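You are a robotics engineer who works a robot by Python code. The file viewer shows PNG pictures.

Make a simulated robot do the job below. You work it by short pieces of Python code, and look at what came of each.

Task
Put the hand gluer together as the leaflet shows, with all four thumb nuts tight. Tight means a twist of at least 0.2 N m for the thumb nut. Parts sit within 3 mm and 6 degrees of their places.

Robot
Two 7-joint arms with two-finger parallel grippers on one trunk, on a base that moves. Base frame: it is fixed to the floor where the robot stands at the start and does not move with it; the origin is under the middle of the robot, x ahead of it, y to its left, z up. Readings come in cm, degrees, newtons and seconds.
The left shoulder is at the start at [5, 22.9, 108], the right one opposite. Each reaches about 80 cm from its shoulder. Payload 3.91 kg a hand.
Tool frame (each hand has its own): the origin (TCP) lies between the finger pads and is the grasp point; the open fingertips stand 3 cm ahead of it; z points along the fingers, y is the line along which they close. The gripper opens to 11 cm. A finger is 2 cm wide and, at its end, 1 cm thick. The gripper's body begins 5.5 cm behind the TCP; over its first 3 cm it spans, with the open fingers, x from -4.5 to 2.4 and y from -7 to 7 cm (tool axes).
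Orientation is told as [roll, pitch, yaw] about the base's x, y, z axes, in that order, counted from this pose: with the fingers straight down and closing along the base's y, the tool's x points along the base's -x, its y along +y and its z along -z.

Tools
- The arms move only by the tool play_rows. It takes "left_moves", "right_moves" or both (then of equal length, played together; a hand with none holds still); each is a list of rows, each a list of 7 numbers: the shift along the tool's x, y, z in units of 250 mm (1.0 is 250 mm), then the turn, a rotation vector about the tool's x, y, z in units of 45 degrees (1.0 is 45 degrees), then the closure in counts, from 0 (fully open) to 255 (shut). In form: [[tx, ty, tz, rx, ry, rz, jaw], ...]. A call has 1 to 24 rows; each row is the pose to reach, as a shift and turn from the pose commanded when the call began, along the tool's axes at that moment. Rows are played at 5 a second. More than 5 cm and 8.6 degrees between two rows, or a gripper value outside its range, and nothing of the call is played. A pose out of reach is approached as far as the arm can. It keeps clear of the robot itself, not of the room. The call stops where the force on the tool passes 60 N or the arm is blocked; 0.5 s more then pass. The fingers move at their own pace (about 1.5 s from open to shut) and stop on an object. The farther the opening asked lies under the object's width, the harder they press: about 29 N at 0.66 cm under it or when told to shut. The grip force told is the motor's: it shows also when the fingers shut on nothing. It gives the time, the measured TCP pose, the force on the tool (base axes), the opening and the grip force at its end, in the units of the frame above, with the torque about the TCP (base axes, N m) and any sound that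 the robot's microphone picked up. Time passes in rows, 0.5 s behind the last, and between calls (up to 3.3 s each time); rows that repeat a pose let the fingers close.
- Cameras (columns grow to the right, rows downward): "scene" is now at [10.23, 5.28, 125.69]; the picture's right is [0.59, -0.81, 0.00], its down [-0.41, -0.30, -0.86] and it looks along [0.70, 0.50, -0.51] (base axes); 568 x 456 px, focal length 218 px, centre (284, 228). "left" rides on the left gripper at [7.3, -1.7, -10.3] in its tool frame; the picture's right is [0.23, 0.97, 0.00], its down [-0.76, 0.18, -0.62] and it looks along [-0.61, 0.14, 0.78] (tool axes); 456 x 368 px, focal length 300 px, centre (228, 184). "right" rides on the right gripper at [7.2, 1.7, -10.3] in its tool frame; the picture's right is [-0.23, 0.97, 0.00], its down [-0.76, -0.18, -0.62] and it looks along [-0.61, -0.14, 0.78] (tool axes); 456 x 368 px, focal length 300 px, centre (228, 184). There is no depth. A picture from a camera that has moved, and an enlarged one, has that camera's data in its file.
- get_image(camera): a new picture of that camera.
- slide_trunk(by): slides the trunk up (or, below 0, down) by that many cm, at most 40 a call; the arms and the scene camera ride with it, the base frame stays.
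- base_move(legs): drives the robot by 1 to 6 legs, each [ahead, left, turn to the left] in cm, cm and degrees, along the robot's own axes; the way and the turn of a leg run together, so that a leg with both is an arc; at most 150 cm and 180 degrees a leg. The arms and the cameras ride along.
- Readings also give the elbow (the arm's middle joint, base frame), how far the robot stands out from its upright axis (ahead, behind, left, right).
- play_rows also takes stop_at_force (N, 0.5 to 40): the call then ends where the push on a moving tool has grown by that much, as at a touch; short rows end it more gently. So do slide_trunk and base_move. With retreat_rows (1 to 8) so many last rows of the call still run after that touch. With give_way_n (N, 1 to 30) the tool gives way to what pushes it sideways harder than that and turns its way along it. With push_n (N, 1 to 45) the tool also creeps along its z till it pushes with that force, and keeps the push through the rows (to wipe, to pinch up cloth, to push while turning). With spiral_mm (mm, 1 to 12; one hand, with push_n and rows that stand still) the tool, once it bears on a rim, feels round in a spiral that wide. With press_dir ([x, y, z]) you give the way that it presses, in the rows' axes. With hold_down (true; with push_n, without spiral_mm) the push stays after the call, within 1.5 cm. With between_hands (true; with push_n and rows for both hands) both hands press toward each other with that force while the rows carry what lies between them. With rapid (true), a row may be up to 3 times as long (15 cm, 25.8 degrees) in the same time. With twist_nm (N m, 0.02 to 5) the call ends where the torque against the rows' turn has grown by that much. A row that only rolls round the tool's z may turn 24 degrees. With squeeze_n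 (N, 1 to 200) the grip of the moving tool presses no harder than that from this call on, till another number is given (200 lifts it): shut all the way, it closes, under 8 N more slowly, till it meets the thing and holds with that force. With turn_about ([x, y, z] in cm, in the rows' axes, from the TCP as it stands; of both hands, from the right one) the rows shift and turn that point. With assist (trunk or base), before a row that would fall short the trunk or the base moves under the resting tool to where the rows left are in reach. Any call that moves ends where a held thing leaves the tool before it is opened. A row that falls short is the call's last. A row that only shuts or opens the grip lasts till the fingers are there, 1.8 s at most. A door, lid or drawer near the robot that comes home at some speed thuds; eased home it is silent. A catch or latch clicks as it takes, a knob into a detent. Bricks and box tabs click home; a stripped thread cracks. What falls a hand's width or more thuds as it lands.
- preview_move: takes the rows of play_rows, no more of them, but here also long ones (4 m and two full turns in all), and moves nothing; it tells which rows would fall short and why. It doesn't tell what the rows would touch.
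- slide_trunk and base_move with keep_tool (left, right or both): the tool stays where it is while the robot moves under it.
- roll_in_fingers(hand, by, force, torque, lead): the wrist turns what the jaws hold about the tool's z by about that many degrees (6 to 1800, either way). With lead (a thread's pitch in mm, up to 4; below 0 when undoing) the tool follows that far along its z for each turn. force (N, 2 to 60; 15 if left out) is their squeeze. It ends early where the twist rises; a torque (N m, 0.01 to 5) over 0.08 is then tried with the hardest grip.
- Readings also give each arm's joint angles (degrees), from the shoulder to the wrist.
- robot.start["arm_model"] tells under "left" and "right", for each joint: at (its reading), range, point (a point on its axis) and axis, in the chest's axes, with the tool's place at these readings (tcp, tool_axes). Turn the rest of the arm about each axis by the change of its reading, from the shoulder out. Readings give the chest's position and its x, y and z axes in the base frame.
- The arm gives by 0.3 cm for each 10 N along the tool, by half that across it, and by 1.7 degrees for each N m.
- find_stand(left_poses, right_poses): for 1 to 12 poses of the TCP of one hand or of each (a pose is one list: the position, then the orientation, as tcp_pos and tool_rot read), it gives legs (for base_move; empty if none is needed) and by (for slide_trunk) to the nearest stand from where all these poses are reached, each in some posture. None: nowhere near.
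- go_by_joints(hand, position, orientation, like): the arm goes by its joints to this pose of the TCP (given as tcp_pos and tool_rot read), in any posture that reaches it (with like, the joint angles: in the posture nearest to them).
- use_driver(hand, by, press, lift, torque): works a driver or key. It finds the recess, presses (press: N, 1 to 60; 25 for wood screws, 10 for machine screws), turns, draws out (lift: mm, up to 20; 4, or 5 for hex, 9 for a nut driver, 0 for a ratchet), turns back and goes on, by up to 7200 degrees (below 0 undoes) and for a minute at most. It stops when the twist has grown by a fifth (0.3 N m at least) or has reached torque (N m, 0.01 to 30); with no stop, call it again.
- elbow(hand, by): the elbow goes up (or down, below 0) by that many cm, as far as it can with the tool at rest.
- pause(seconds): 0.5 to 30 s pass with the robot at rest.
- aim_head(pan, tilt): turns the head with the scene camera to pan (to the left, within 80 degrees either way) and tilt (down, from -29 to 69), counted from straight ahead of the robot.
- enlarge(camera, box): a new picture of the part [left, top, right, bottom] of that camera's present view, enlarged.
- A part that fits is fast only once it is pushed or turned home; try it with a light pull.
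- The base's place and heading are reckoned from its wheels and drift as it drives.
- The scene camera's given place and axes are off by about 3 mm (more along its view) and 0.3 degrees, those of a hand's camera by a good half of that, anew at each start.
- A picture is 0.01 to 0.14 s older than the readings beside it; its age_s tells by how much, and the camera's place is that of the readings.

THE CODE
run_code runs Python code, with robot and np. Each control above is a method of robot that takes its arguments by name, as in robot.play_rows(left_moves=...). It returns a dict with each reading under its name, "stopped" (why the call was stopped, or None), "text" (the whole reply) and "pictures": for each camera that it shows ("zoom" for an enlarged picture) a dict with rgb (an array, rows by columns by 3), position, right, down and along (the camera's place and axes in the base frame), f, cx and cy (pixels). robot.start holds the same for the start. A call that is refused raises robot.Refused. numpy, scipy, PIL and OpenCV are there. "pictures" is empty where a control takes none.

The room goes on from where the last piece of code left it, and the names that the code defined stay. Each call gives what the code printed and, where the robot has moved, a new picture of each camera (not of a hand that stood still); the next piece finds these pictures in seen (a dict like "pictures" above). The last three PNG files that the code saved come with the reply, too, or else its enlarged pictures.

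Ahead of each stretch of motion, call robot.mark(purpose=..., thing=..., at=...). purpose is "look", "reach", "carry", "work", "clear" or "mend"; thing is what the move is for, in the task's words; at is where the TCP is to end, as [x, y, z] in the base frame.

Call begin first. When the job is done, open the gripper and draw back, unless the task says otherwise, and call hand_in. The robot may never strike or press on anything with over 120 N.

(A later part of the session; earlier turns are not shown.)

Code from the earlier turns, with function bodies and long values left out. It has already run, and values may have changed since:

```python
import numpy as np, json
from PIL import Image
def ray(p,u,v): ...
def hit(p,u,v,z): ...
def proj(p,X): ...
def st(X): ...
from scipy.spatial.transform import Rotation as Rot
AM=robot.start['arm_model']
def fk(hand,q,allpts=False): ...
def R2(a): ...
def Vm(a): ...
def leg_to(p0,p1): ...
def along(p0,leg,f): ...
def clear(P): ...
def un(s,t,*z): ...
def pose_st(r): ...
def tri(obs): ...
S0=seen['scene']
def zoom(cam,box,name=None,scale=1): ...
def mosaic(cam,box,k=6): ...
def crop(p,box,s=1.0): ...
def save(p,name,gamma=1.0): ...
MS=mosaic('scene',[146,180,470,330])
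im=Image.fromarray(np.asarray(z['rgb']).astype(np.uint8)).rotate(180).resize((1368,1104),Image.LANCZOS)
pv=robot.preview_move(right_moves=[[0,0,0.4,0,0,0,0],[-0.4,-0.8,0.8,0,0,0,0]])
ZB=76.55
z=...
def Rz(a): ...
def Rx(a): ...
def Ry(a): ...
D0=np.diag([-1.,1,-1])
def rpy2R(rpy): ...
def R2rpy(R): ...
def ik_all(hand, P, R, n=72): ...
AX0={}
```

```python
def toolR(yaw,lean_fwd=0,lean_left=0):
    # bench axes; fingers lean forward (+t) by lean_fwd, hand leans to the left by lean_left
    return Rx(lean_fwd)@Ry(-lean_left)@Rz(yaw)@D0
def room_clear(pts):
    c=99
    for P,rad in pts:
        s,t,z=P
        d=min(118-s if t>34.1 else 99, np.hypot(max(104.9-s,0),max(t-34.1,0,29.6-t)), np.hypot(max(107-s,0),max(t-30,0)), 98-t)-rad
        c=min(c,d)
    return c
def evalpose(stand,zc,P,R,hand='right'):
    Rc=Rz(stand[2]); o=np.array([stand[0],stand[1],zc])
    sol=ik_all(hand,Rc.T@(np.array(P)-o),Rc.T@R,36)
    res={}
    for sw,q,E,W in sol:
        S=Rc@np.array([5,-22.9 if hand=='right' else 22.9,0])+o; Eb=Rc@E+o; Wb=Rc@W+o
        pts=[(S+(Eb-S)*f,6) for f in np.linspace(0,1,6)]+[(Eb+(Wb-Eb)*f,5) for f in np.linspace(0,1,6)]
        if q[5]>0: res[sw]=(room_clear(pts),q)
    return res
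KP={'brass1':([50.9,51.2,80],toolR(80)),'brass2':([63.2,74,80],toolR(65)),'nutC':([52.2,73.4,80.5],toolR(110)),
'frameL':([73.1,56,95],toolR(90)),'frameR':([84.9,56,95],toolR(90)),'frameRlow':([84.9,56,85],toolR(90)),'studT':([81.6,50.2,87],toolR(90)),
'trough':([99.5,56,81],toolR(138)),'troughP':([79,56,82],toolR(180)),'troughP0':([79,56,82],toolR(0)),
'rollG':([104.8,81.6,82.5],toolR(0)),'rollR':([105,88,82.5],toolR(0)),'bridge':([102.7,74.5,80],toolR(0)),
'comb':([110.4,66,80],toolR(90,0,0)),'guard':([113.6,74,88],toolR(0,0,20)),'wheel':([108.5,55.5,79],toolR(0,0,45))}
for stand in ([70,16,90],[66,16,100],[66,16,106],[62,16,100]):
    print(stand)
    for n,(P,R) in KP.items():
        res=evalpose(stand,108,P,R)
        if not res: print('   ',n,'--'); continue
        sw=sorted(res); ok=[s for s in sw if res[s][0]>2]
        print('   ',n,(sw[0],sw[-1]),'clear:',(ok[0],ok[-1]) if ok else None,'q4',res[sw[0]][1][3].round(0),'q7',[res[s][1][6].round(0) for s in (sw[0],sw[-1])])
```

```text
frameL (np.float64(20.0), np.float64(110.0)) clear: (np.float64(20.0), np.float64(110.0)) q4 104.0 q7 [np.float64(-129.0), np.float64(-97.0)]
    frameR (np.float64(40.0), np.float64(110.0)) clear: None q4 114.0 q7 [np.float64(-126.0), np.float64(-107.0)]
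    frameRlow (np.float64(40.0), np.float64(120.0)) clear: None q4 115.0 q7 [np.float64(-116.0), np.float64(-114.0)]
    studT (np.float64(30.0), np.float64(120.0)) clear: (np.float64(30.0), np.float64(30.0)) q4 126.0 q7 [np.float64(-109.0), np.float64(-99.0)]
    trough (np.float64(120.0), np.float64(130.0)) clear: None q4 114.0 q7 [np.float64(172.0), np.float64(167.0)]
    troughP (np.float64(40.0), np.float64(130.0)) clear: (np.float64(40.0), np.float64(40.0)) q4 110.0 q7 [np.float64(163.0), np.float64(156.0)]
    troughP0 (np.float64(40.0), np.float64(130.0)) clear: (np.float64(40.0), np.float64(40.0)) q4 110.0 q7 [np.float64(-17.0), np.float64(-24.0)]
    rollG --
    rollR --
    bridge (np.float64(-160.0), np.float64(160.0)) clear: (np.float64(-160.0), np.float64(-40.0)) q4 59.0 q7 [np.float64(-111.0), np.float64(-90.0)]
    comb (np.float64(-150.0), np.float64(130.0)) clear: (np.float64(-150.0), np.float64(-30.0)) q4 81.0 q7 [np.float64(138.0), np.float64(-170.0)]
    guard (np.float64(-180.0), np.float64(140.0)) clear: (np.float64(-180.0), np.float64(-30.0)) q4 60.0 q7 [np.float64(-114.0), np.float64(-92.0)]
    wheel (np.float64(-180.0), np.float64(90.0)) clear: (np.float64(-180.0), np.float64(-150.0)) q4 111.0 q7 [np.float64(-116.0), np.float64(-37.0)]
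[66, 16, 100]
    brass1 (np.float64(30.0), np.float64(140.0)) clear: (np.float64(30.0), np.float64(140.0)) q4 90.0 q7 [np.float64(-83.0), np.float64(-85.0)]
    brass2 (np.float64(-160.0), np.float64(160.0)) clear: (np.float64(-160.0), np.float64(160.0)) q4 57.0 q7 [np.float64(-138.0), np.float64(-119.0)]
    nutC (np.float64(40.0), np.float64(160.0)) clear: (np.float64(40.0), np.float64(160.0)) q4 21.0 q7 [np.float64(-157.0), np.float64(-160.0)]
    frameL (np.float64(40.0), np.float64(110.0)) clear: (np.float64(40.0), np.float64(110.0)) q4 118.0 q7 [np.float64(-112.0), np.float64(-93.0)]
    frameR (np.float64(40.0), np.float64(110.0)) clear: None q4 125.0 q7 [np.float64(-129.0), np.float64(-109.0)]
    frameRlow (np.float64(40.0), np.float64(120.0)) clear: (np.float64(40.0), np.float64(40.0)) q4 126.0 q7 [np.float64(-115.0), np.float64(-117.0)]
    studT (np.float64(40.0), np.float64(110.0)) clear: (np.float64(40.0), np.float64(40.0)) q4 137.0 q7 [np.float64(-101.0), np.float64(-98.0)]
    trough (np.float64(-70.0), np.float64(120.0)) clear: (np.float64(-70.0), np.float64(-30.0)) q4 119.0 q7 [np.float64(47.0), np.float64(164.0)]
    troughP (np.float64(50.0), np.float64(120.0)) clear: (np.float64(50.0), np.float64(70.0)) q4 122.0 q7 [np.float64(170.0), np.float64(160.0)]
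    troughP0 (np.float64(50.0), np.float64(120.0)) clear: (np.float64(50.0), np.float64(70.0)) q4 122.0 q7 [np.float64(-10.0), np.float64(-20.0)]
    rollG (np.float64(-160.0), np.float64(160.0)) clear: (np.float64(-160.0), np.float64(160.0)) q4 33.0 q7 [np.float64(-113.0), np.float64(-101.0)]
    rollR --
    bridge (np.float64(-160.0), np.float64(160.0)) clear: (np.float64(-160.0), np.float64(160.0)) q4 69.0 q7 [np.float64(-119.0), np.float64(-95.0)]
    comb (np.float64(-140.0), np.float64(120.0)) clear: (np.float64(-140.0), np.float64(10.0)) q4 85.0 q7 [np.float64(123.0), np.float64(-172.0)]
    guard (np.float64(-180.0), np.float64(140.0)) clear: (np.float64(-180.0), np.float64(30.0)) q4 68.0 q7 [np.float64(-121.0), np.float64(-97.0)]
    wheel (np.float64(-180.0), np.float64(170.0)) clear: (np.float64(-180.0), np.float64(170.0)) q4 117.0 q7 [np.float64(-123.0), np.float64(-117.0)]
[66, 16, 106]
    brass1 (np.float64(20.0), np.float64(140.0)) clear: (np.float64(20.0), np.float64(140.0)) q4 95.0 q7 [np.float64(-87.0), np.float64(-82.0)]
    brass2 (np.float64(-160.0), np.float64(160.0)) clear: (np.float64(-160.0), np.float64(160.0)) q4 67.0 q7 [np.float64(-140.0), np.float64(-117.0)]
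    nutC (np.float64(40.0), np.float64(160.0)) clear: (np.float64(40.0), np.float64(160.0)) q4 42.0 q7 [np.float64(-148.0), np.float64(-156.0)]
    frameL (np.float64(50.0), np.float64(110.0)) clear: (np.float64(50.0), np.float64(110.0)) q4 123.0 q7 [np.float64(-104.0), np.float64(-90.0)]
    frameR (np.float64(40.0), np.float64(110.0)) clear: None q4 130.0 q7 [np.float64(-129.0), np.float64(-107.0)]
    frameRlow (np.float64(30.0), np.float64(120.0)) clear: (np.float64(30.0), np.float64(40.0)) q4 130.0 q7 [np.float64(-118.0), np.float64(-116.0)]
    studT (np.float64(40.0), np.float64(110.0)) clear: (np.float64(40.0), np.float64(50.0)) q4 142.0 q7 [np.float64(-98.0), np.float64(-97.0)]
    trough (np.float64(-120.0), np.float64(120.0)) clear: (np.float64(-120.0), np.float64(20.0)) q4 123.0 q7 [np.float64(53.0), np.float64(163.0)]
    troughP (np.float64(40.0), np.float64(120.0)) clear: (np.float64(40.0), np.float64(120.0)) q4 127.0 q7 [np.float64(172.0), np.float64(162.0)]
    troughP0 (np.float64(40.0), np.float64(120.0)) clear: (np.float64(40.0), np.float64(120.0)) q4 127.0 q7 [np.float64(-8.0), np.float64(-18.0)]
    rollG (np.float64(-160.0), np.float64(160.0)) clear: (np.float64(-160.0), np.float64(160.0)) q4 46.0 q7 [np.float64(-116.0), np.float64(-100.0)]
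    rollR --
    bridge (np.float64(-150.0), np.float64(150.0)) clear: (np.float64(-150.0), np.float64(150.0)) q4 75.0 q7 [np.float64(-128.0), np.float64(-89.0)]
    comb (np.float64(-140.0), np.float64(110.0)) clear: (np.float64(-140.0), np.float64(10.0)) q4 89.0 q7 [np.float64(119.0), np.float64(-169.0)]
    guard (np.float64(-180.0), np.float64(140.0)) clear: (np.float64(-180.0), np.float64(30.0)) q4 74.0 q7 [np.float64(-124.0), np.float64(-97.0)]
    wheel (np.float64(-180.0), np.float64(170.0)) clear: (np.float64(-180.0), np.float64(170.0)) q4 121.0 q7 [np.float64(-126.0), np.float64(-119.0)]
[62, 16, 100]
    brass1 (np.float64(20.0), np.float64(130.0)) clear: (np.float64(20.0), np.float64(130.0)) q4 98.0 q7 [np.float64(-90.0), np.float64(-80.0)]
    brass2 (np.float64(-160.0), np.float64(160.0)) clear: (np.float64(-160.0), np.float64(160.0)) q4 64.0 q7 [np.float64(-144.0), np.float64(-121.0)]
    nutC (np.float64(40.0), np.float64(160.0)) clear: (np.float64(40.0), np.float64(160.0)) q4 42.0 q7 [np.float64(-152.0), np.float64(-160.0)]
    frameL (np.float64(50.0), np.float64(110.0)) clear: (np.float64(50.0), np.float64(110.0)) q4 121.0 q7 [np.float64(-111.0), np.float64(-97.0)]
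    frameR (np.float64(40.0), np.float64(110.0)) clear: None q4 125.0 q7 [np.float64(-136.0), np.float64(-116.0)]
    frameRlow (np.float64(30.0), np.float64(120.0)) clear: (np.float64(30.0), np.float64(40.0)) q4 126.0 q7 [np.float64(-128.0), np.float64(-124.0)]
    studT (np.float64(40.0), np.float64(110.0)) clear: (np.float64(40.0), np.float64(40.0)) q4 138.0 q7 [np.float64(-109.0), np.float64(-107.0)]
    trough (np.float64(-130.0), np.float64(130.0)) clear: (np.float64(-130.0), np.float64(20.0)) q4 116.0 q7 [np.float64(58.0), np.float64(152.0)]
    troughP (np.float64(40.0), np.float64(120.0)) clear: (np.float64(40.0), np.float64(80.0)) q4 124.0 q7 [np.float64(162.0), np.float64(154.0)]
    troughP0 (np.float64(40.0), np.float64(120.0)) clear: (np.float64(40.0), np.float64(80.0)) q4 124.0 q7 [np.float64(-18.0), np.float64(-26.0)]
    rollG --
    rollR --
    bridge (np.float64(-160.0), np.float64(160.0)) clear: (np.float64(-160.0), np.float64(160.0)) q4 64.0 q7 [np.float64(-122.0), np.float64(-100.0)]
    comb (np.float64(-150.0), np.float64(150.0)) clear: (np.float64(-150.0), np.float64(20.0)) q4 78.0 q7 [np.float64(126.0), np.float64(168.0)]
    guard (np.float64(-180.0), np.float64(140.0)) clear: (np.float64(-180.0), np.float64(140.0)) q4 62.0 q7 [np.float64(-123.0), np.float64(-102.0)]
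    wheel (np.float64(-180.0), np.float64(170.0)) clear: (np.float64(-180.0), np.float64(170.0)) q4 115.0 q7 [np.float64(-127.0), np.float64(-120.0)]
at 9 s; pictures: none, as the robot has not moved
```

```python
def rng(l):
    l=[int(x)%360 for x in l]
    if not l: return '-'
    l=sorted(l); segs=[]; a=b=l[0]
    for x in l[1:]:
        if x==b+10: b=x
        else: segs.append((a,b)); a=b=x
    segs.append((a,b)); return ','.join(f'{a}-{b}' for a,b in segs)
KP['frameRhi']=([84.9,56,100],toolR(90)); KP['table']=([99.4,66,80],toolR(90)); KP['midhi']=([79,56,100],toolR(0))
KP['rollRt']=([105,86.5,82.5],toolR(0,0,15))
for stand,zc in (([66,16,106],128),([66,16,106],118),([60,16,106],118),([60,16,100],128),([64,16,114],118)):
    print(stand,zc)
    for n,(P,R) in KP.items():
        res=evalpose(stand,zc,P,R)
        if not res: print('   ',n,'--'); continue
        sw=sorted(res); bad=[s for s in sw if res[s][0]<=1.5]
        print('   ',n,rng(sw),'| bad:',rng(bad),'| q4',res[sw[0]][1][3].round(0))
```

```text
[66, 16, 106] 128
    brass1 50-160,200-200 | bad: - | q4 71.0
    brass2 40-160,200-250,300-320 | bad: - | q4 31.0
    nutC --
    frameL 50-140 | bad: - | q4 118.0
    frameR 30-140 | bad: 70-140 | q4 124.0
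    frameRlow 50-160,200-210 | bad: 80-150 | q4 112.0
    studT 60-150 | bad: 90-150 | q4 124.0
    trough 80-150,210-310 | bad: 80-150 | q4 100.0
    troughP 80-150,210-210 | bad: 110-140 | q4 105.0
    troughP0 50-150,210-210 | bad: 110-140 | q4 105.0
    rollG --
    rollR --
    bridge 30-160,200-310 | bad: - | q4 45.0
    comb 60-70,140-160,200-310 | bad: 60-70,140-160 | q4 63.0
    guard 40-140,180-320 | bad: 70-120 | q4 56.0
    wheel 40-90,140-300 | bad: 50-90,140-140 | q4 89.0
    frameRhi 30-120 | bad: 70-120 | q4 128.0
    table 40-130,200-310 | bad: 60-130 | q4 77.0
    midhi 40-120 | bad: 110-110 | q4 126.0
    rollRt --
[66, 16, 106] 118
    brass1 30-160 | bad: - | q4 87.0
    brass2 40-160,200-210 | bad: - | q4 56.0
    nutC 40-160,200-200 | bad: - | q4 23.0
    frameL 50-120 | bad: - | q4 124.0
    frameR 30-120 | bad: 60-120 | q4 130.0
    frameRlow 30-140 | bad: 70-140 | q4 124.0
    studT 40-130 | bad: 80-130 | q4 136.0
    trough 0-0,90-150,210-320 | bad: 90-150 | q4 114.0
    troughP 90-150 | bad: 110-150 | q4 119.0
    troughP0 60-150 | bad: 110-150 | q4 119.0
    rollG 40-160,200-320 | bad: - | q4 32.0
    rollR --
    bridge 50-160,200-320 | bad: 80-120 | q4 65.0
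    comb 0-10,40-40,60-100,150-160,200-330 | bad: 40-40,60-100,150-160 | q4 80.0
    guard 0-40,60-140,180-330 | bad: 60-130 | q4 69.0
    wheel 50-100,140-210,280-280,310-310 | bad: 50-100,140-150 | q4 108.0
    frameRhi 40-110 | bad: 50-110 | q4 131.0
    table 20-30,60-140,200-320 | bad: 60-140 | q4 92.0
    midhi 40-110 | bad: - | q4 129.0
    rollRt --
[60, 16, 106] 118
    brass1 40-160,200-200 | bad: - | q4 99.0
    brass2 40-160,200-220 | bad: - | q4 65.0
    nutC 40-160 | bad: - | q4 48.0
    frameL 40-120 | bad: - | q4 129.0
    frameR 30-120,320-330 | bad: 60-120 | q4 130.0
    frameRlow 20-140,310-320 | bad: 70-140 | q4 124.0
    studT 30-130 | bad: 70-130 | q4 137.0
    trough 0-160,200-350 | bad: 40-140 | q4 108.0
    troughP 60-150 | bad: 100-130 | q4 121.0
    troughP0 30-40,60-150 | bad: 100-130 | q4 121.0
    rollG --
    rollR --
    bridge 40-160,200-320 | bad: - | q4 57.0
    comb 20-30,120-160,200-330 | bad: 120-150 | q4 69.0
    guard 10-20,50-140,180-330 | bad: - | q4 58.0
    wheel 50-90,150-270,290-290,310-310 | bad: 50-90 | q4 104.0
    frameRhi 30-110,320-330 | bad: 40-110 | q4 130.0
    table 0-10,30-40,60-120,160-160,200-330 | bad: 60-120 | q4 87.0
    midhi 40-110 | bad: 90-90 | q4 131.0
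    rollRt --
[60, 16, 100] 128
    brass1 50-160,200-200 | bad: - | q4 78.0
    brass2 40-160,200-250,300-320 | bad: - | q4 30.0
    nutC --
    frameL 50-140 | bad: - | q4 117.0
    frameR 30-140 | bad: 60-140 | q4 119.0
    frameRlow 50-160,200-210,310-310 | bad: 70-130 | q4 107.0
    studT 60-160,200-200 | bad: 70-130 | q4 121.0
    trough 50-160,200-310 | bad: 50-130 | q4 91.0
    troughP 60-150,210-210 | bad: 100-130 | q4 103.0
    troughP0 50-150,210-210 | bad: 100-130 | q4 103.0
    rollG --
    rollR --
    bridge --
    comb 30-160,200-310 | bad: 60-130 | q4 45.0
    guard 30-140,180-320 | bad: - | q4 34.0
    wheel 30-90,140-300 | bad: 50-90 | q4 82.0
    frameRhi 30-130,320-320 | bad: 60-130 | q4 123.0
    table 40-110,160-160,200-310 | bad: 70-110 | q4 66.0
    midhi 40-130 | bad: 90-130 | q4 123.0
    rollRt --
[64, 16, 114] 118
    brass1 40-160,200-200 | bad: - | q4 98.0
    brass2 40-160,200-220,320-320 | bad: - | q4 71.0
    nutC 40-160 | bad: - | q4 53.0
    frameL 40-120 | bad: - | q4 133.0
    frameR 30-120,310-330 | bad: 70-120 | q4 136.0
    frameRlow 20-130,300-320 | bad: 80-130 | q4 129.0
    studT 20-130 | bad: 90-130 | q4 142.0
    trough 0-0,70-150,210-350 | bad: 70-140 | q4 116.0
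    troughP 30-40,80-150 | bad: 110-140 | q4 126.0
    troughP0 30-40,60-150 | bad: 110-140 | q4 126.0
    rollG 40-160,200-320 | bad: - | q4 41.0
    rollR --
    bridge 50-160,200-330 | bad: - | q4 70.0
    comb 0-20,70-70,140-160,200-350 | bad: 70-70,140-150 | q4 80.0
    guard 0-140,180-350 | bad: 100-110 | q4 72.0
    wheel 30-30,50-90,140-260,280-290,310-310 | bad: 50-90 | q4 110.0
    frameRhi 30-110,320-340 | bad: 50-110 | q4 137.0
    table 0-0,20-130,160-160,200-330,350-350 | bad: 70-130 | q4 95.0
    midhi 30-110 | bad: - | q4 136.0
    rollRt --
at 9 s; pictures: none, as the robot has not moved
```

```python
LIM=np.array(AM['right']['range'])
def best(stand,zc,P,R,sws=range(-40,71)):
    res=evalpose(stand,zc,P,R); b=(-9,None)
    for sw,(c,q) in res.items():
        if int(sw) in sws:
            mg=np.minimum(q-LIM[:,0],LIM[:,1]-q)[:6].min()
            if mg>=4 and q[3]>25 and c>b[0]: b=(round(c,1),int(sw))
    return b
keys=['frameR','frameRhi','frameRlow','studT','trough','troughP0','midhi','comb','rollG','rollRt','nutC','guard']
KP['rollRt']=([105,88,82.5],toolR(0,0,15))
print(keys)
import itertools,time
t0=time.time()
for s,hd,zc in itertools.product((60,64,68),(104,110,116),(108,118)):
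    print(s,hd,zc,[best([s,16,hd],zc,*KP[k]) for k in keys].__repr__().replace('np.float64','').replace('(','').replace('),',' |').replace(')',''))
print(time.time()-t0)
```

```text
['frameR', 'frameRhi', 'frameRlow', 'studT', 'trough', 'troughP0', 'midhi', 'comb', 'rollG', 'rollRt', 'nutC', 'guard']
60 104 108 [-0.2 | 40 | 0.1 | 40 | 6.5 | 30 | -9, None | 13.5 | -40 | 8.9 | 40 | 0.2 | 70 | 2.6 | -40 | -9, None | -9, None | 18.1 | 70 | 5.9 | -40]
60 104 118 [6.5 | 30 | 1.2 | 40 | 9.6 | 30 | 10.5 | 30 | 13.5 | -40 | 7.2 | 60 | 5.6 | 40 | 2.6 | -40 | -9, None | -9, None | 18.1 | 70 | 5.9 | -40]
60 110 108 [19.1 | -20 | 19.1 | -20 | 19.1 | -30 | -9, None | 13.5 | -40 | 12.5 | 30 | 0.5 | 70 | 2.6 | -40 | 8.2 | 70 | -9, None | 19.1 | 70 | 5.9 | -40]
60 110 118 [19.1 | -30 | 19.1 | -30 | 13.1 | 20 | 14.1 | 20 | 13.5 | -40 | 14.6 | 30 | 6.0 | 40 | 2.6 | -40 | -9, None | -9, None | 19.1 | 70 | 5.9 | -40]
60 116 108 [20.5 | -10 | 20.5 | -20 | 20.5 | -10 | -9, None | 13.5 | -40 | 20.5 | -40 | 0.1 | 50 | 2.6 | -30 | 8.2 | 70 | -9, None | 19.6 | 50 | 5.9 | -20]
60 116 118 [20.5 | -10 | 20.5 | -10 | 20.5 | -40 | -9, None | 13.5 | -40 | 17.8 | 20 | 20.5 | -30 | 2.6 | -40 | 8.2 | 70 | -9, None | 19.6 | 50 | 5.9 | -40]
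64 104 108 [-1.0 | 40 | -3.5 | 70 | 3.5 | 40 | -9, None | 13.5 | -40 | 6.2 | 50 | 0.9 | 70 | 2.6 | -40 | 8.2 | -40 | -9, None | 14.1 | 70 | 5.9 | -40]
64 104 118 [3.5 | 40 | 1.6 | 40 | 8.3 | 30 | 7.4 | 40 | 13.5 | -40 | 6.5 | 60 | 4.0 | 50 | 2.6 | -40 | -9, None | -9, None | 14.1 | 70 | 5.9 | -40]
64 110 108 [-0.8 | 40 | -3.2 | 70 | 6.9 | 30 | -9, None | 13.5 | -40 | 9.2 | 40 | 1.6 | 70 | 2.6 | -40 | 8.2 | -30 | -9, None | 15.1 | 70 | 5.9 | -40]
64 110 118 [6.9 | 30 | 2.4 | 40 | 9.5 | 30 | 11.0 | 30 | 13.5 | -40 | 7.8 | 60 | 6.3 | 40 | 2.6 | -40 | 8.2 | 70 | -9, None | 15.1 | 70 | 5.9 | -40]
64 116 108 [16.5 | -20 | -3.2 | 70 | 16.5 | -30 | -9, None | 13.5 | -40 | 12.6 | 30 | 1.9 | 70 | 2.6 | -40 | 8.2 | 50 | -9, None | 16.5 | 70 | 5.9 | -40]
64 116 118 [16.5 | -30 | 16.5 | -20 | 12.9 | 20 | -9, None | 13.5 | -40 | 14.1 | 30 | 7.1 | 40 | 2.6 | -40 | 8.2 | 70 | -9, None | 16.5 | 70 | 5.9 | -40]
68 104 108 [-1.4 | 50 | -2.5 | 60 | 2.7 | 40 | 1.9 | 50 | 10.2 | -30 | 5.2 | 50 | 0.8 | 50 | 2.6 | -40 | 8.2 | -40 | -9, None | 10.2 | 70 | 5.9 | -40]
68 104 118 [2.7 | 40 | 1.5 | 40 | 5.0 | 40 | 3.5 | 60 | 4.8 | 10 | 5.2 | 60 | 3.2 | 50 | 2.6 | -40 | 5.5 | 40 | -9, None | -9, None | 5.9 | -40]
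68 110 108 [-0.1 | 40 | -1.8 | 60 | 4.0 | 40 | -9, None | 11.1 | -30 | 6.5 | 50 | 1.8 | 70 | 2.6 | -40 | 8.2 | -30 | -9, None | 11.1 | 70 | 5.9 | -40]
68 110 118 [4.0 | 40 | 2.4 | 40 | 7.8 | 30 | 7.6 | 40 | 11.1 | -40 | 6.5 | 60 | 4.5 | 50 | 2.6 | -40 | 8.2 | -40 | -9, None | 11.1 | 70 | 5.9 | -40]
68 116 108 [0.5 | 40 | -1.1 | 70 | 7.2 | 30 | -9, None | 12.5 | -30 | 9.2 | 40 | 2.9 | 70 | 2.6 | -40 | 8.2 | 20 | 5.0 | -40 | 12.5 | 70 | 5.9 | -40]
68 116 118 [7.2 | 30 | 3.1 | 40 | 9.3 | 30 | -9, None | 12.5 | -40 | 6.9 | 70 | 6.8 | 40 | 2.6 | -40 | 8.2 | -40 | -9, None | 12.5 | 70 | 5.9 | -40]
5.894477128982544
at 9 s; pictures: none, as the robot has not moved
```

```python
KP['frameRhi']=([84.9,56,96],toolR(90)); KP['midhi']=([79,56,96],toolR(0)); KP['rollRt']=([105,87,82.5],toolR(0,20,0))
KP['nutR']=([84.9,53.7,93],toolR(90))
keys=['frameRhi','nutR','frameRlow','studT','trough','troughP0','midhi','comb','rollG','rollRt','nutC','guard']
print(keys)
for s,t,hd,zc in itertools.product((61,64),(15.5,),(107,110,113),(113,117,121)):
    print(s,hd,zc,[best([s,t,hd],zc,*KP[k],sws=range(0,71)) for k in keys].__repr__().replace('np.float64','').replace('(','').replace('),',' |').replace(')',''))
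for k in keys:
    res=evalpose([63,15.5,110],117,*KP[k])
    print(k,[(int(sw),round(float(c),1),q.round(0).tolist()) for sw,(c,q) in res.items() if sw in (0,30,50)])
```

```text
['frameRhi', 'nutR', 'frameRlow', 'studT', 'trough', 'troughP0', 'midhi', 'comb', 'rollG', 'rollRt', 'nutC', 'guard']
61 107 113 [0.8 | 40 | 1.1 | 40 | 8.3 | 30 | -9, None | 10.3 | 0 | 10.4 | 40 | 5.3 | 40 | 2.6 | 0 | -9, None | 8.0 | 40 | 17.6 | 70 | 5.9 | 0]
61 107 117 [5.7 | 30 | 6.4 | 30 | 9.5 | 30 | 10.4 | 30 | 10.2 | 0 | 5.5 | 70 | 7.2 | 40 | 2.6 | 20 | -9, None | -9, None | 17.6 | 70 | 3.5 | 60]
61 107 121 [7.4 | 30 | 7.7 | 30 | 12.5 | 20 | 11.2 | 30 | 10.2 | 0 | 7.8 | 60 | 8.8 | 40 | -9, None | -9, None | -9, None | 17.6 | 70 | 5.3 | 50]
61 110 113 [1.0 | 40 | 4.5 | 30 | 8.8 | 30 | -9, None | 10.8 | 0 | 13.2 | 30 | 5.5 | 40 | 2.6 | 0 | 8.2 | 40 | 8.0 | 50 | 18.1 | 70 | 5.9 | 0]
61 110 117 [6.0 | 30 | 6.7 | 30 | 12.5 | 20 | 10.9 | 30 | 10.7 | 0 | 14.0 | 30 | 7.7 | 40 | 2.6 | 10 | -9, None | 8.0 | 40 | 18.1 | 70 | 5.9 | 0]
61 110 121 [7.8 | 30 | 8.2 | 30 | 13.0 | 20 | 11.7 | 30 | 10.7 | 0 | 8.3 | 60 | 9.2 | 40 | -9, None | -9, None | -9, None | 18.1 | 70 | 5.6 | 50]
61 113 113 [1.2 | 40 | 4.7 | 30 | 12.4 | 20 | -9, None | 11.4 | 0 | 13.8 | 30 | 5.7 | 40 | 2.6 | 0 | 8.2 | 70 | 8.0 | 50 | 18.8 | 40 | 5.9 | 0]
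61 113 117 [6.2 | 30 | 6.9 | 30 | 13.0 | 20 | -9, None | 11.2 | 0 | 14.6 | 30 | 8.1 | 40 | 2.6 | 0 | 8.2 | 70 | 8.0 | 40 | 18.8 | 40 | 5.9 | 0]
61 113 121 [8.2 | 30 | 11.8 | 20 | 13.5 | 20 | 14.8 | 20 | 11.2 | 0 | 8.8 | 60 | 12.3 | 30 | -9, None | -9, None | -9, None | 18.8 | 50 | 4.8 | 60]
64 107 113 [1.4 | 40 | 1.8 | 40 | 7.7 | 30 | -9, None | 6.3 | 10 | 9.6 | 40 | 5.3 | 40 | 2.6 | 0 | 8.1 | 50 | 7.3 | 50 | 14.6 | 70 | 5.9 | 0]
64 107 117 [3.0 | 40 | 6.1 | 30 | 8.5 | 30 | 7.5 | 40 | 8.9 | 0 | 6.7 | 60 | 7.0 | 40 | 2.6 | 10 | 8.2 | 40 | 8.0 | 40 | 14.6 | 70 | 5.9 | 10]
64 107 121 [7.0 | 30 | 7.5 | 30 | 9.2 | 30 | 8.5 | 40 | -6.0 | 70 | 7.3 | 60 | 8.1 | 40 | -9, None | -9, None | -9, None | -9, None | 3.2 | 50]
64 110 113 [1.5 | 40 | 2.2 | 40 | 8.3 | 30 | -9, None | 9.4 | 0 | 10.3 | 40 | 5.7 | 40 | 2.6 | 0 | 8.2 | 50 | 7.6 | 50 | 15.1 | 70 | 5.9 | 0]
64 110 117 [3.4 | 40 | 6.6 | 30 | 9.1 | 30 | 10.5 | 30 | 9.5 | 0 | 5.7 | 70 | 7.5 | 40 | 2.6 | 0 | 8.2 | 70 | 8.0 | 40 | 15.1 | 70 | 5.9 | 0]
64 110 121 [7.5 | 30 | 8.0 | 30 | 9.9 | 30 | 11.3 | 30 | 9.6 | 0 | 8.0 | 60 | 8.7 | 40 | -9, None | -9, None | 8.0 | 30 | 15.1 | 70 | 2.7 | 60]
64 113 113 [1.6 | 40 | 2.6 | 40 | 8.9 | 30 | -9, None | 10.0 | 0 | 12.7 | 30 | 6.1 | 40 | 2.6 | 0 | 8.2 | 50 | 8.0 | 50 | 15.8 | 40 | 5.9 | 0]
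64 113 117 [6.4 | 30 | 7.0 | 30 | 12.1 | 20 | -9, None | 10.0 | 0 | 13.1 | 30 | 8.0 | 40 | 2.6 | 0 | 8.2 | 70 | 8.0 | 40 | 15.8 | 40 | 5.9 | 0]
64 113 121 [8.0 | 30 | 8.6 | 30 | 12.4 | 20 | 11.9 | 30 | 7.6 | 10 | 8.6 | 60 | 9.3 | 40 | -9, None | 8.2 | 70 | 8.0 | 40 | 15.8 | 50 | 5.9 | 20]
frameRhi [(30, 6.1, [-19.0, 142.0, -12.0, 133.0, -63.0, 34.0, -128.0]), (50, 1.3, [-15.0, 125.0, -6.0, 133.0, -77.0, 52.0, -119.0])]
nutR [(30, 6.6, [-23.0, 140.0, -12.0, 137.0, -78.0, 30.0, -115.0]), (50, 1.6, [-18.0, 122.0, -8.0, 137.0, -88.0, 49.0, -111.0])]
frameRlow [(30, 9.4, [-46.0, 135.0, -3.0, 127.0, -96.0, 27.0, -101.0]), (50, 5.0, [-46.0, 117.0, 7.0, 127.0, -101.0, 45.0, -105.0])]
studT [(30, 10.6, [-44.0, 140.0, -1.0, 140.0, -112.0, 29.0, -76.0]), (50, 6.0, [-46.0, 121.0, 8.0, 140.0, -110.0, 47.0, -87.0])]
trough [(0, 9.9, [-50.0, 137.0, -30.0, 114.0, 0.0, 4.0, 101.0])]
troughP0 [(30, 13.0, [-60.0, 144.0, 9.0, 123.0, -103.0, 27.0, 6.0]), (50, 9.3, [-66.0, 127.0, 24.0, 123.0, -106.0, 44.0, -1.0])]
midhi [(30, 9.8, [-27.0, 147.0, 2.0, 132.0, -63.0, 34.0, -27.0]), (50, 5.8, [-30.0, 129.0, 13.0, 132.0, -77.0, 52.0, -17.0])]
comb [(0, 2.6, [-62.0, 127.0, -23.0, 77.0, -0.0, 30.0, 144.0])]
rollG [(50, 8.2, [81.0, 53.0, -125.0, 30.0, -54.0, 66.0, -99.0])]
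rollRt [(50, 8.0, [81.0, 56.0, -125.0, 35.0, -52.0, 43.0, -100.0])]
nutC [(50, 16.1, [88.0, 4.0, -133.0, 47.0, -59.0, 58.0, -144.0])]
guard [(0, 5.9, [-61.0, 136.0, -21.0, 67.0, -29.0, 38.0, -95.0]), (30, 5.9, [-56.0, 120.0, 0.0, 67.0, -66.0, 50.0, -79.0]), (50, 3.9, [-61.0, 110.0, 22.0, 67.0, -85.0, 61.0, -76.0])]
at 9 s; pictures: none, as the robot has not moved
```

```python
def show(r,h='right'):
    print('t',r['time'],'stopped:',r['stopped'])
    print(' tcp',st(r[h+'_tcp_pos']).round(2),'rot',r[h+'_tool_rot'],'F',r[h+'_force'],'M',r[h+'_moment'],'w',r[h+'_width'],'gf',r[h+'_grip_force'])
    print(' q',r[h+'_joint angles'],'elbow',st(r[h+'_elbow']).round(1),'base',np.round(pose_st(r),1),'chest z',r['chest position'][2])
    known=('time','left_','right_','trunk travel','robot x','stands out','chest','head pan')
    for l in r['text'].split('\n'):
        if l.strip() and not l.startswith(known): print(' !',l)
robot.mark(purpose='reach',thing='brass bearing block',at=un(66.8,54,116.5))
r=robot.slide_trunk(by=11,keep_tool='right'); show(r)
```

```text
t 11.6 stopped: None
 tcp [ 66.89  53.89 116.38] rot [0.0, -0.1, 80.3] F [-0.6, -0.5, 0.0] M [0.03, 0.02, 0.03] w 10.98 gf 0.0
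 q [104.6, 6.8, -78.0, 84.2, -76.5, 104.7, -99.3] elbow [ 95.1  46.9 127.2] base [69.9 12.6 89.4] chest z 119.04
at 12 s; pictures: scene, left
```

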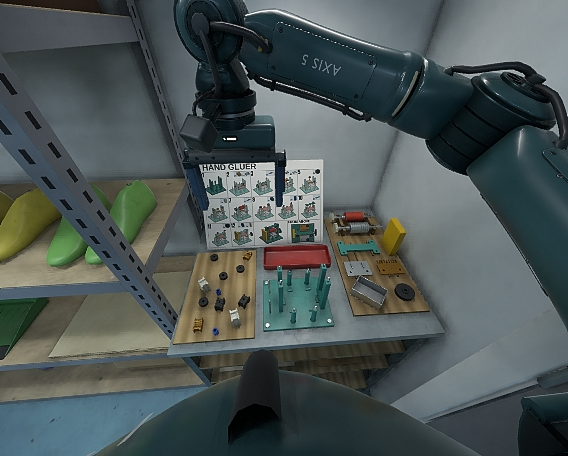

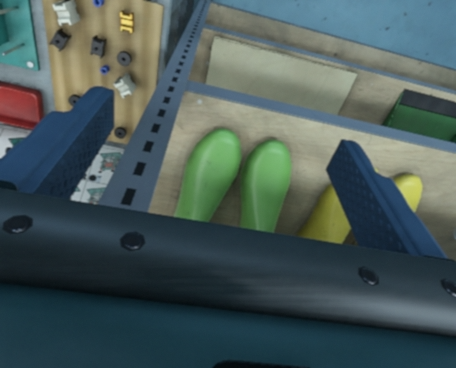

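```python
def jac(hand,q):
    m=AM[hand]; R=np.eye(3); t=np.zeros(3); A=[];Pp=[]
    for i in range(7):
        a=np.array(m['axis'][i]); a=a/np.linalg.norm(a); P=np.array(m['point'][i])
        A.append(R@a); Pp.append(R@P+t)
        Ri=Rot.from_rotvec(a*np.radians(q[i]-m['at'][i])).as_matrix(); t=t+R@(P-Ri@P); R=R@Ri
    tcp=R@np.array(m['tcp'])+t
    return np.array([np.r_[np.cross(a,tcp-P),a] for a,P in zip(A,Pp)]).T,tcp,R@np.array(m['tool_axes']).T
def minnorm(q,P1,R1,n=30,hand='right'):
    q=np.array(q,float); _,P0_,R0_=jac(hand,q); rv=Rot.from_matrix(R1@R0_.T).as_rotvec(); out=[]
    for f in np.linspace(0,1,n+1)[1:]:
        Pt=P0_+(P1-P0_)*f; Rt=Rot.from_rotvec(rv*f).as_matrix()@R0_
        for it in range(3):
            J,P,R=jac(hand,q); e=np.r_[Pt-P,Rot.from_matrix(Rt@R.T).as_rotvec()]
            q=q+np.degrees(np.linalg.pinv(J)@e)
        out.append(q.copy())
    return np.array(out)
q0=AM['right']['at']; P,R=fk('right',q0)
print(minnorm(q0,P-[0,0,11.1],R)[-1].round(1), r['right_joint angles'])
MS2=mosaic('scene',[165,200,450,350]); r_ms2=r
G2=mosaic('scene',[160,0,320,215],5); save(G2,'a.png',0.7); save(MS2,'b.png')
S2=seen['scene']; L2=seen['left']
# rack post / shelf
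for a,b in [((146.5,290),(157,310))]:
    pass
print(st(hit(S0,210,385,0)),st(hit(S2,205,384,0)))
```

```text
[104.7   6.8 -78.1  84.2 -76.4 104.7 -99.3] [104.6, 6.8, -78.0, 84.2, -76.5, 104.7, -99.3]
[38.71203919 53.67211512  0.        ] [33.19520699 57.03529724  0.        ]
at 12 s; pictures: a.png, b.png
```

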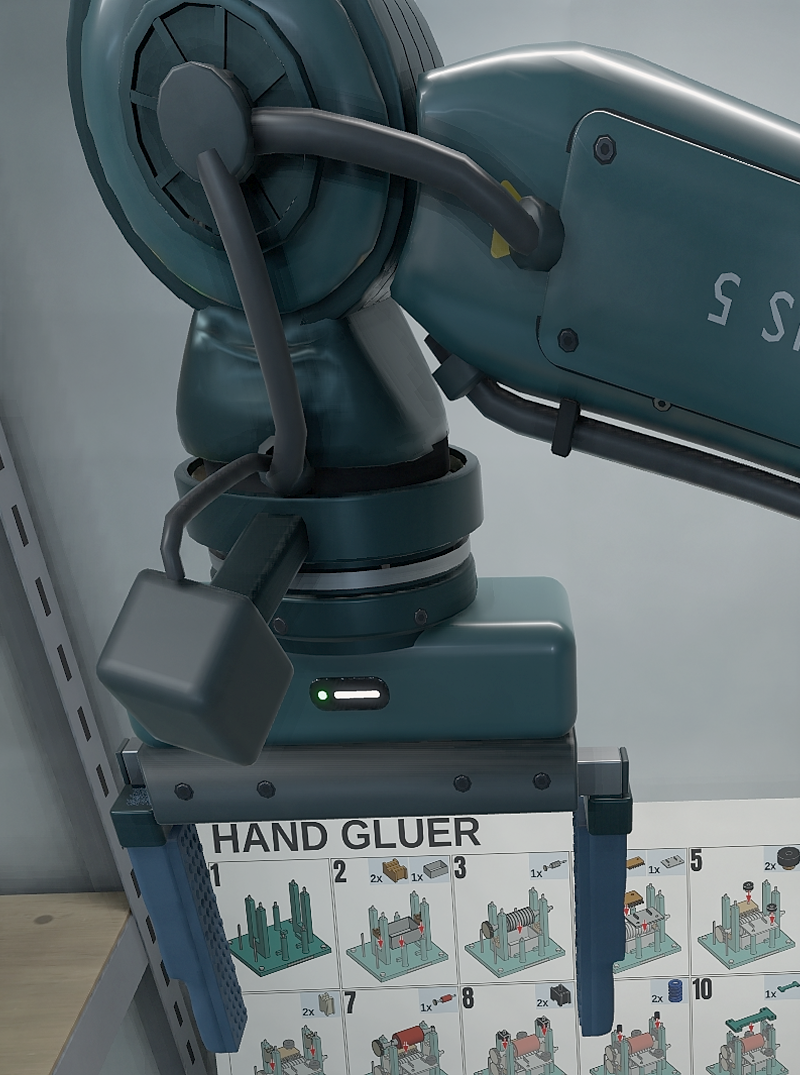

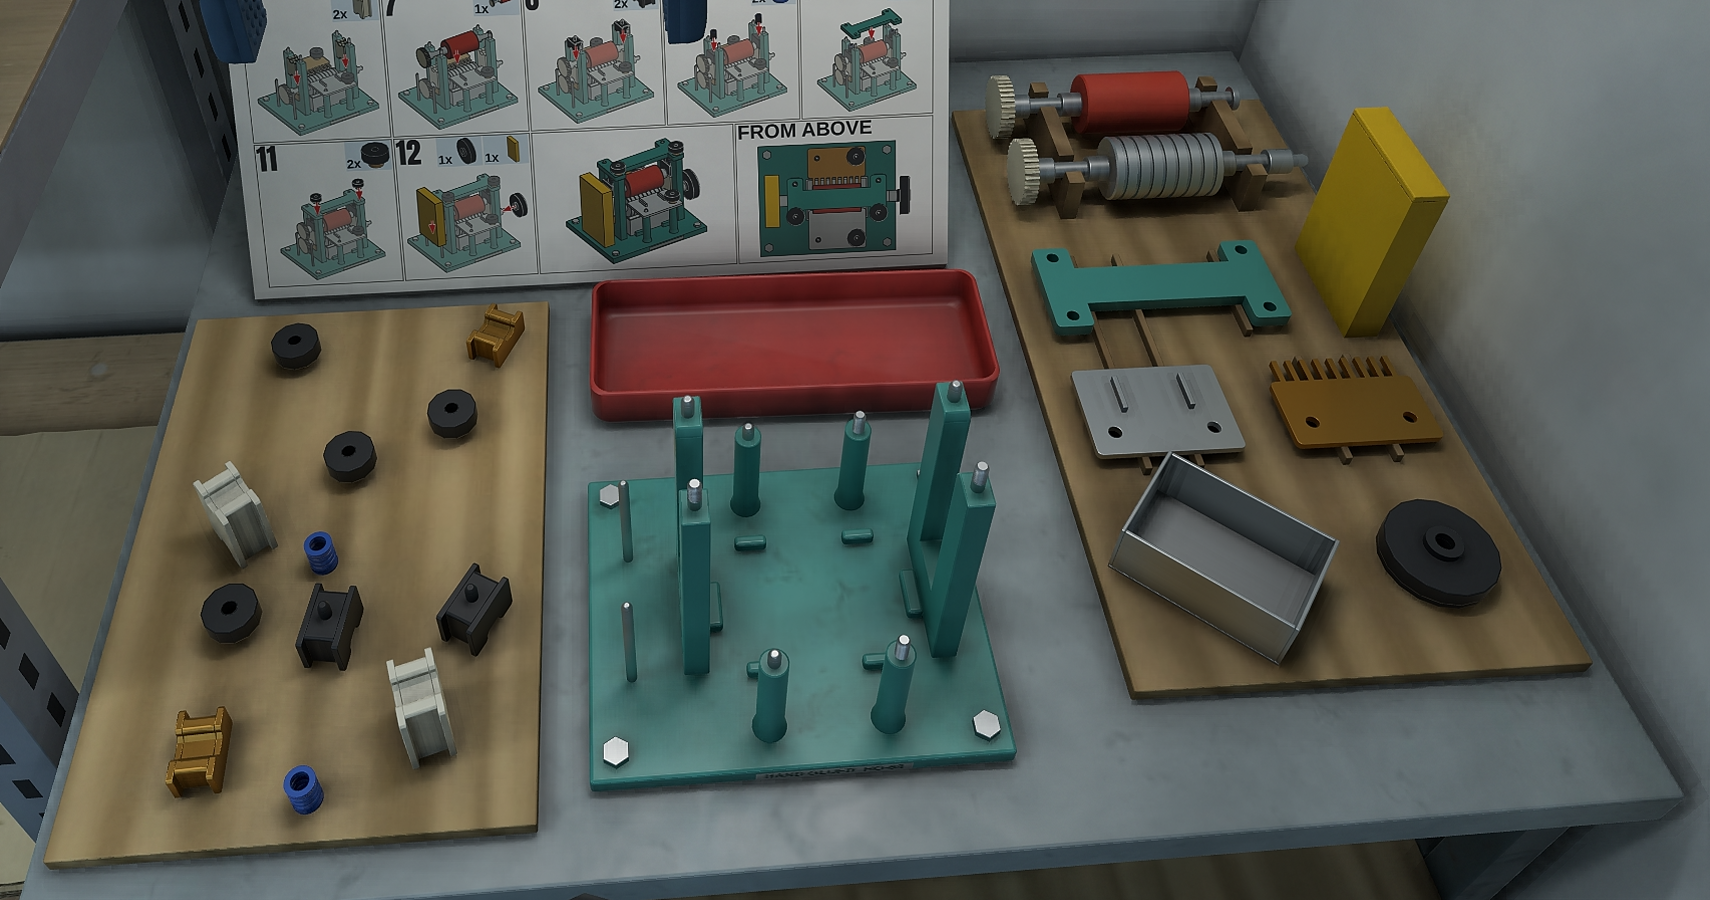

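```python
def chest_of(stand,zc): return Rz(stand[2]),np.array([stand[0],stand[1],zc])
def armpts(q,stand,zc):
    Rc,o=chest_of(stand,zc); tcp,A,pts=fk('right',q,True); S,E,W=[Rc@pts[i]+o for i in (1,3,5)]
    return [(S+(E-S)*f,6+f*f) for f in np.linspace(0,1,8)]+[(E+(W-E)*f,5.5) for f in np.linspace(0.2,1,6)],E
def sim(q,stand,zc,P,R,stand2=None,zc2=None,n=20,verbose=True,name=''):
    # straight move of the tool in bench axes, the base may move too
    q=np.array(q,float); stand2=stand if stand2 is None else stand2; zc2=zc if zc2 is None else zc2
    Rc,o=chest_of(stand,zc); p0,A0=fk('right',q); p0=Rc@p0+o; A0=Rc@A0
    rv=Rot.from_matrix(R@A0.T).as_rotvec(); cmin=99; mg=999; big=0
    for f in np.linspace(0,1,n+1)[1:]:
        sd=np.array(stand)*(1-f)+np.array(stand2)*f; z=zc*(1-f)+zc2*f; Rc,o=chest_of(sd,z)
        Pt=Rc.T@(p0+(np.array(P)-p0)*f-o); Rt=Rc.T@Rot.from_rotvec(rv*f).as_matrix()@A0
        if np.linalg.norm(Pt-19*Rt[:,2]-[5,-22.9,0])>60.9:
            if verbose: print(name,'OUT OF REACH at',f)
            return q
        qn=minnorm(q,Pt,Rt,2)[-1]; big=max(big,np.abs(qn-q).max()); q=qn
        pts,E=armpts(q,sd,z); cmin=min(cmin,room_clear(pts)); mg=min(mg,np.minimum(q-LIM[:,0],LIM[:,1]-q).min())
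    if verbose: print(f'{name:10s} q',q.round(0),'elbow',E.round(0),'clear %.1f'%cmin,'limit margin %.0f'%mg,'step %.0f'%big)
    return q
qn=r['right_joint angles']; s0=pose_st(r)
for Ls in ([43,15,90],[44,16,98],[46,16,104]):
    print(Ls)
    q=sim(qn,s0,119,[66.9,53.9,116.4],toolR(89.5),Ls,name='base')
    for nme,P,R in [('brass2',[63.2,74,80],toolR(65)),('frameLhi',[73.1,56,96],toolR(90)),('low',[73.1,56,85],toolR(90)),('hi',[73.1,56,96],toolR(90)),('brass1',[50.9,51.2,80],toolR(80)),('frameRhi',[84.9,56,96],toolR(90)),('low',[84.9,56,85],toolR(90)),('hi',[84.9,56,96],toolR(90)),
        ('trough',[99.5,56,81],toolR(-42)),('midhi',[79,56,96],toolR(0)),('mid',[79,56,82],toolR(0)),('table',[99.4,66,80],toolR(0)),('studT',[81.6,50.2,87],toolR(0)),('nutC',[52.2,73.4,80.5],toolR(60))]:
        q=sim(q,Ls,119,P,R,name=nme)
```

```text
[43, 15, 90]
base       q [ 101.   55.  -72.  111.  -73.  113. -118.] elbow [ 90.  39. 123.] clear 5.1 limit margin 2 step 2
brass2     q [  69.   20.  -88.   46. -101.   73. -127.] elbow [ 75.  48. 108.] clear 8.8 limit margin 5 step 8
frameLhi   q [  80.   66.  -85.  113.  -96.   87. -133.] elbow [ 94.  34. 117.] clear 4.4 limit margin 28 step 6
low        q [  69.   63.  -91.  107. -106.   73. -134.] elbow [ 93.  35. 113.] clear 4.4 limit margin 28 step 1
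hi         q [  80.   66.  -85.  113.  -96.   87. -133.] elbow [ 94.  34. 117.] clear 4.4 limit margin 28 step 1
brass1     q [  62.   30.  -96.  106. -119.   79.  -90.] elbow [ 79.  45. 106.] clear 4.7 limit margin 28 step 3
frameRhi   q [  80.   78.  -85.  104.  -93.   85. -155.] elbow [ 96.  28. 118.] clear 2.2 limit margin 17 step 4
low        q [  69.   74.  -92.   97.  -99.   69. -155.] elbow [ 95.  30. 115.] clear 2.2 limit margin 17 step 1
hi         q [  80.   78.  -85.  104.  -93.   85. -155.] elbow [ 96.  28. 118.] clear 2.2 limit margin 17 step 1
trough     q [ 64.  73. -92.  68. -87.  62. -54.] elbow [ 95.  30. 114.] clear 2.1 limit margin 23 step 5
midhi      q [ 80.  73. -86. 109. -94.  86. -54.] elbow [ 95.  31. 117.] clear 2.2 limit margin 29 step 3
mid        q [  66.   67.  -94.  100. -104.   67.  -54.] elbow [ 94.  33. 113.] clear 2.9 limit margin 30 step 1
table      q [  66.   47.  -87.   26.  -84.   69. -112.] elbow [ 87.  41. 110.] clear 4.2 limit margin 24 step 9
studT      q [  68.   81.  -92.  114. -103.   70.  -55.] elbow [ 96.  26. 116.] clear 2.2 limit margin 30 step 11
nutC       q [  71.    7.  -92.   41. -100.   73. -114.] elbow [ 68.  49. 109.] clear 2.3 limit margin 30 step 9
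[44, 16, 98]
base       q [ 102.   66.  -70.  120.  -69.  114. -112.] elbow [ 91.  42. 123.] clear 5.1 limit margin 1 step 3
brass2     q [  67.   36.  -88.   64. -102.   71. -117.] elbow [ 79.  50. 109.] clear 8.7 limit margin 3 step 6
frameLhi   q [  78.   80.  -85.  122.  -95.   85. -130.] elbow [ 95.  35. 118.] clear 3.1 limit margin 22 step 4
low        q [  66.   75.  -93.  116. -107.   70. -128.] elbow [ 94.  37. 115.] clear 3.1 limit margin 22 step 1
hi         q [  78.   80.  -85.  122.  -95.   85. -130.] elbow [ 95.  35. 118.] clear 3.1 limit margin 22 step 1
brass1     q [  60.   38.  -96.  113. -122.   79.  -82.] elbow [ 80.  49. 106.] clear 3.5 limit margin 19 step 3
frameRhi   q [  77.   93.  -85.  112.  -92.   82. -153.] elbow [ 97.  29. 119.] clear 1.2 limit margin 19 step 4
low        q [  67.   87.  -95.  106.  -99.   64. -151.] elbow [ 96.  32. 117.] clear 1.2 limit margin 19 step 1
hi         q [  77.   93.  -85.  112.  -92.   82. -153.] elbow [ 97.  29. 119.] clear 1.2 limit margin 19 step 1
trough     q [  64.   87. -100.   78.  -83.   55.  -51.] elbow [ 96.  32. 117.] clear 1.2 limit margin 24 step 5
midhi      q [ 78.  88. -85. 118. -94.  84. -51.] elbow [ 96.  32. 118.] clear 1.3 limit margin 26 step 3
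mid        q [  65.   80.  -97.  109. -106.   62.  -49.] elbow [ 95.  35. 116.] clear 1.8 limit margin 26 step 1
table      q [  63.   67.  -92.   49.  -79.   62. -102.] elbow [ 92.  40. 113.] clear 3.0 limit margin 37 step 5
studT      q [  66.   95.  -94.  122. -104.   65.  -52.] elbow [ 97.  28. 119.] clear 1.2 limit margin 22 step 6
nutC       q [  70.   22.  -93.   60. -101.   72. -102.] elbow [ 72.  53. 109.] clear 1.3 limit margin 23 step 6
[46, 16, 104]
base       q [ 103.   71.  -69.  124.  -66.  114. -106.] elbow [ 92.  44. 122.] clear 5.0 limit margin 1 step 3
brass2     q [  67.   44.  -90.   72. -101.   70. -111.] elbow [ 81.  52. 110.] clear 9.3 limit margin 3 step 6
frameLhi   q [  77.   88.  -85.  128.  -95.   84. -126.] elbow [ 96.  37. 118.] clear 2.2 limit margin 16 step 4
low        q [  66.   82.  -95.  121. -109.   67. -123.] elbow [ 95.  39. 116.] clear 2.2 limit margin 16 step 1
hi         q [  77.   88.  -85.  128.  -95.   84. -126.] elbow [ 96.  37. 118.] clear 2.2 limit margin 16 step 1
brass1     q [  60.   41.  -96.  116. -123.   78.  -76.] elbow [ 80.  52. 106.] clear 2.8 limit margin 14 step 3
frameRhi   q [  75.  102.  -86.  118.  -92.   80. -150.] elbow [ 98.  29. 120.] clear 0.0 limit margin 15 step 4
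low        q [  67.   95.  -98.  111. -100.   61. -147.] elbow [ 97.  33. 119.] clear 0.0 limit margin 22 step 1
hi         q [  75.  102.  -86.  118.  -92.   80. -150.] elbow [ 98.  29. 120.] clear 0.0 limit margin 22 step 1
trough     q [  66.   96. -107.   84.  -82.   50.  -48.] elbow [ 97.  33. 119.] clear -0.0 limit margin 27 step 5
midhi      q [ 77.  96. -86. 124. -94.  82. -48.] elbow [ 97.  33. 119.] clear 0.1 limit margin 20 step 3
mid        q [  64.   86. -100.  114. -107.   59.  -44.] elbow [ 96.  37. 117.] clear 0.5 limit margin 20 step 1
table      q [ 63.  77. -98.  60. -76.  57. -98.] elbow [ 94.  41. 115.] clear 2.0 limit margin 32 step 4
studT      q [  65.  102.  -97.  127. -106.   62.  -47.] elbow [ 98.  30. 121.] clear 0.0 limit margin 17 step 5
nutC       q [  70.   30.  -94.   67. -101.   71.  -96.] elbow [ 74.  55. 110.] clear 0.3 limit margin 18 step 6
at 12 s; pictures: none, as the robot has not moved
```

```python
leg=leg_to(pose_st(r),[42,15.3,98]); print(leg)
r=robot.base_move(legs=[[float(x) for x in leg]],keep_tool='right'); show(r)
robot.mark(purpose='look',thing='hand gluer frame',at=r['right_tcp_pos'])
r=robot.aim_head(pan=-42,tilt=50); show(r)
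```

```text
[np.float64(4.537786488258845), np.float64(27.732193485732907), np.float64(8.599999999999994)]
t 17.8 stopped: None
 tcp [ 67.    53.55 116.51] rot [0.2, -0.1, 80.4] F [0.0, -0.4, 0.9] M [0.0, 0.0, 0.02] w 10.98 gf 0.0
 q [99.7, 68.0, -67.6, 118.0, -70.7, 115.2, -116.6] elbow [ 90.1  39.5 121.9] base [42.1 14.9 97.8] chest z 118.99
t 19.2 stopped: None
 tcp [ 67.02  53.56 116.49] rot [0.2, -0.1, 80.4] F [-0.2, -1.0, 0.0] M [-0.01, 0.0, 0.0] w 10.98 gf 0.1
 q [99.7, 67.9, -67.6, 118.0, -70.7, 115.2, -116.6] elbow [ 90.1  39.5 121.9] base [42.1 14.9 97.8] chest z 118.98
at 19 s; pictures: scene, left
```

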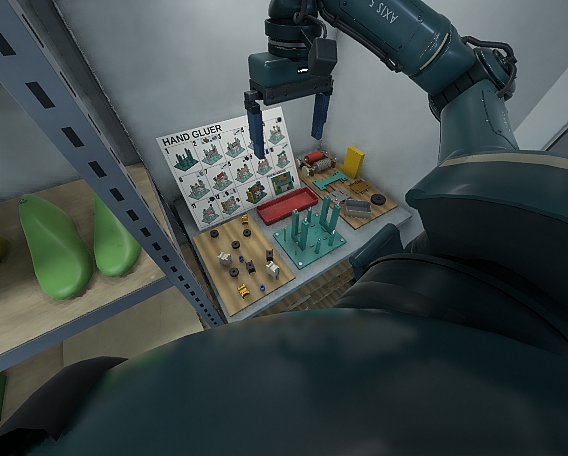

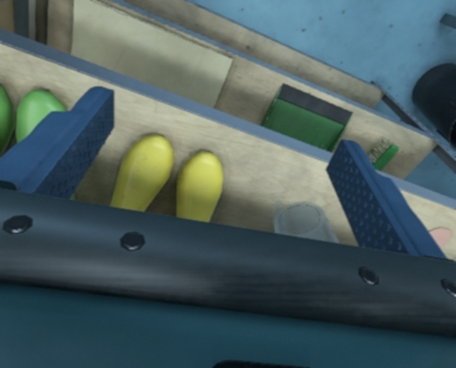

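```python
MS3=mosaic('scene',[188,140,402,320]); MR3=mosaic('right',[40,0,380,150],5); r3=r
save(MS3,'a.png',0.85); save(MR3,'b.png',0.85)
```

```text
at 19 s; pictures: a.png, b.png
```

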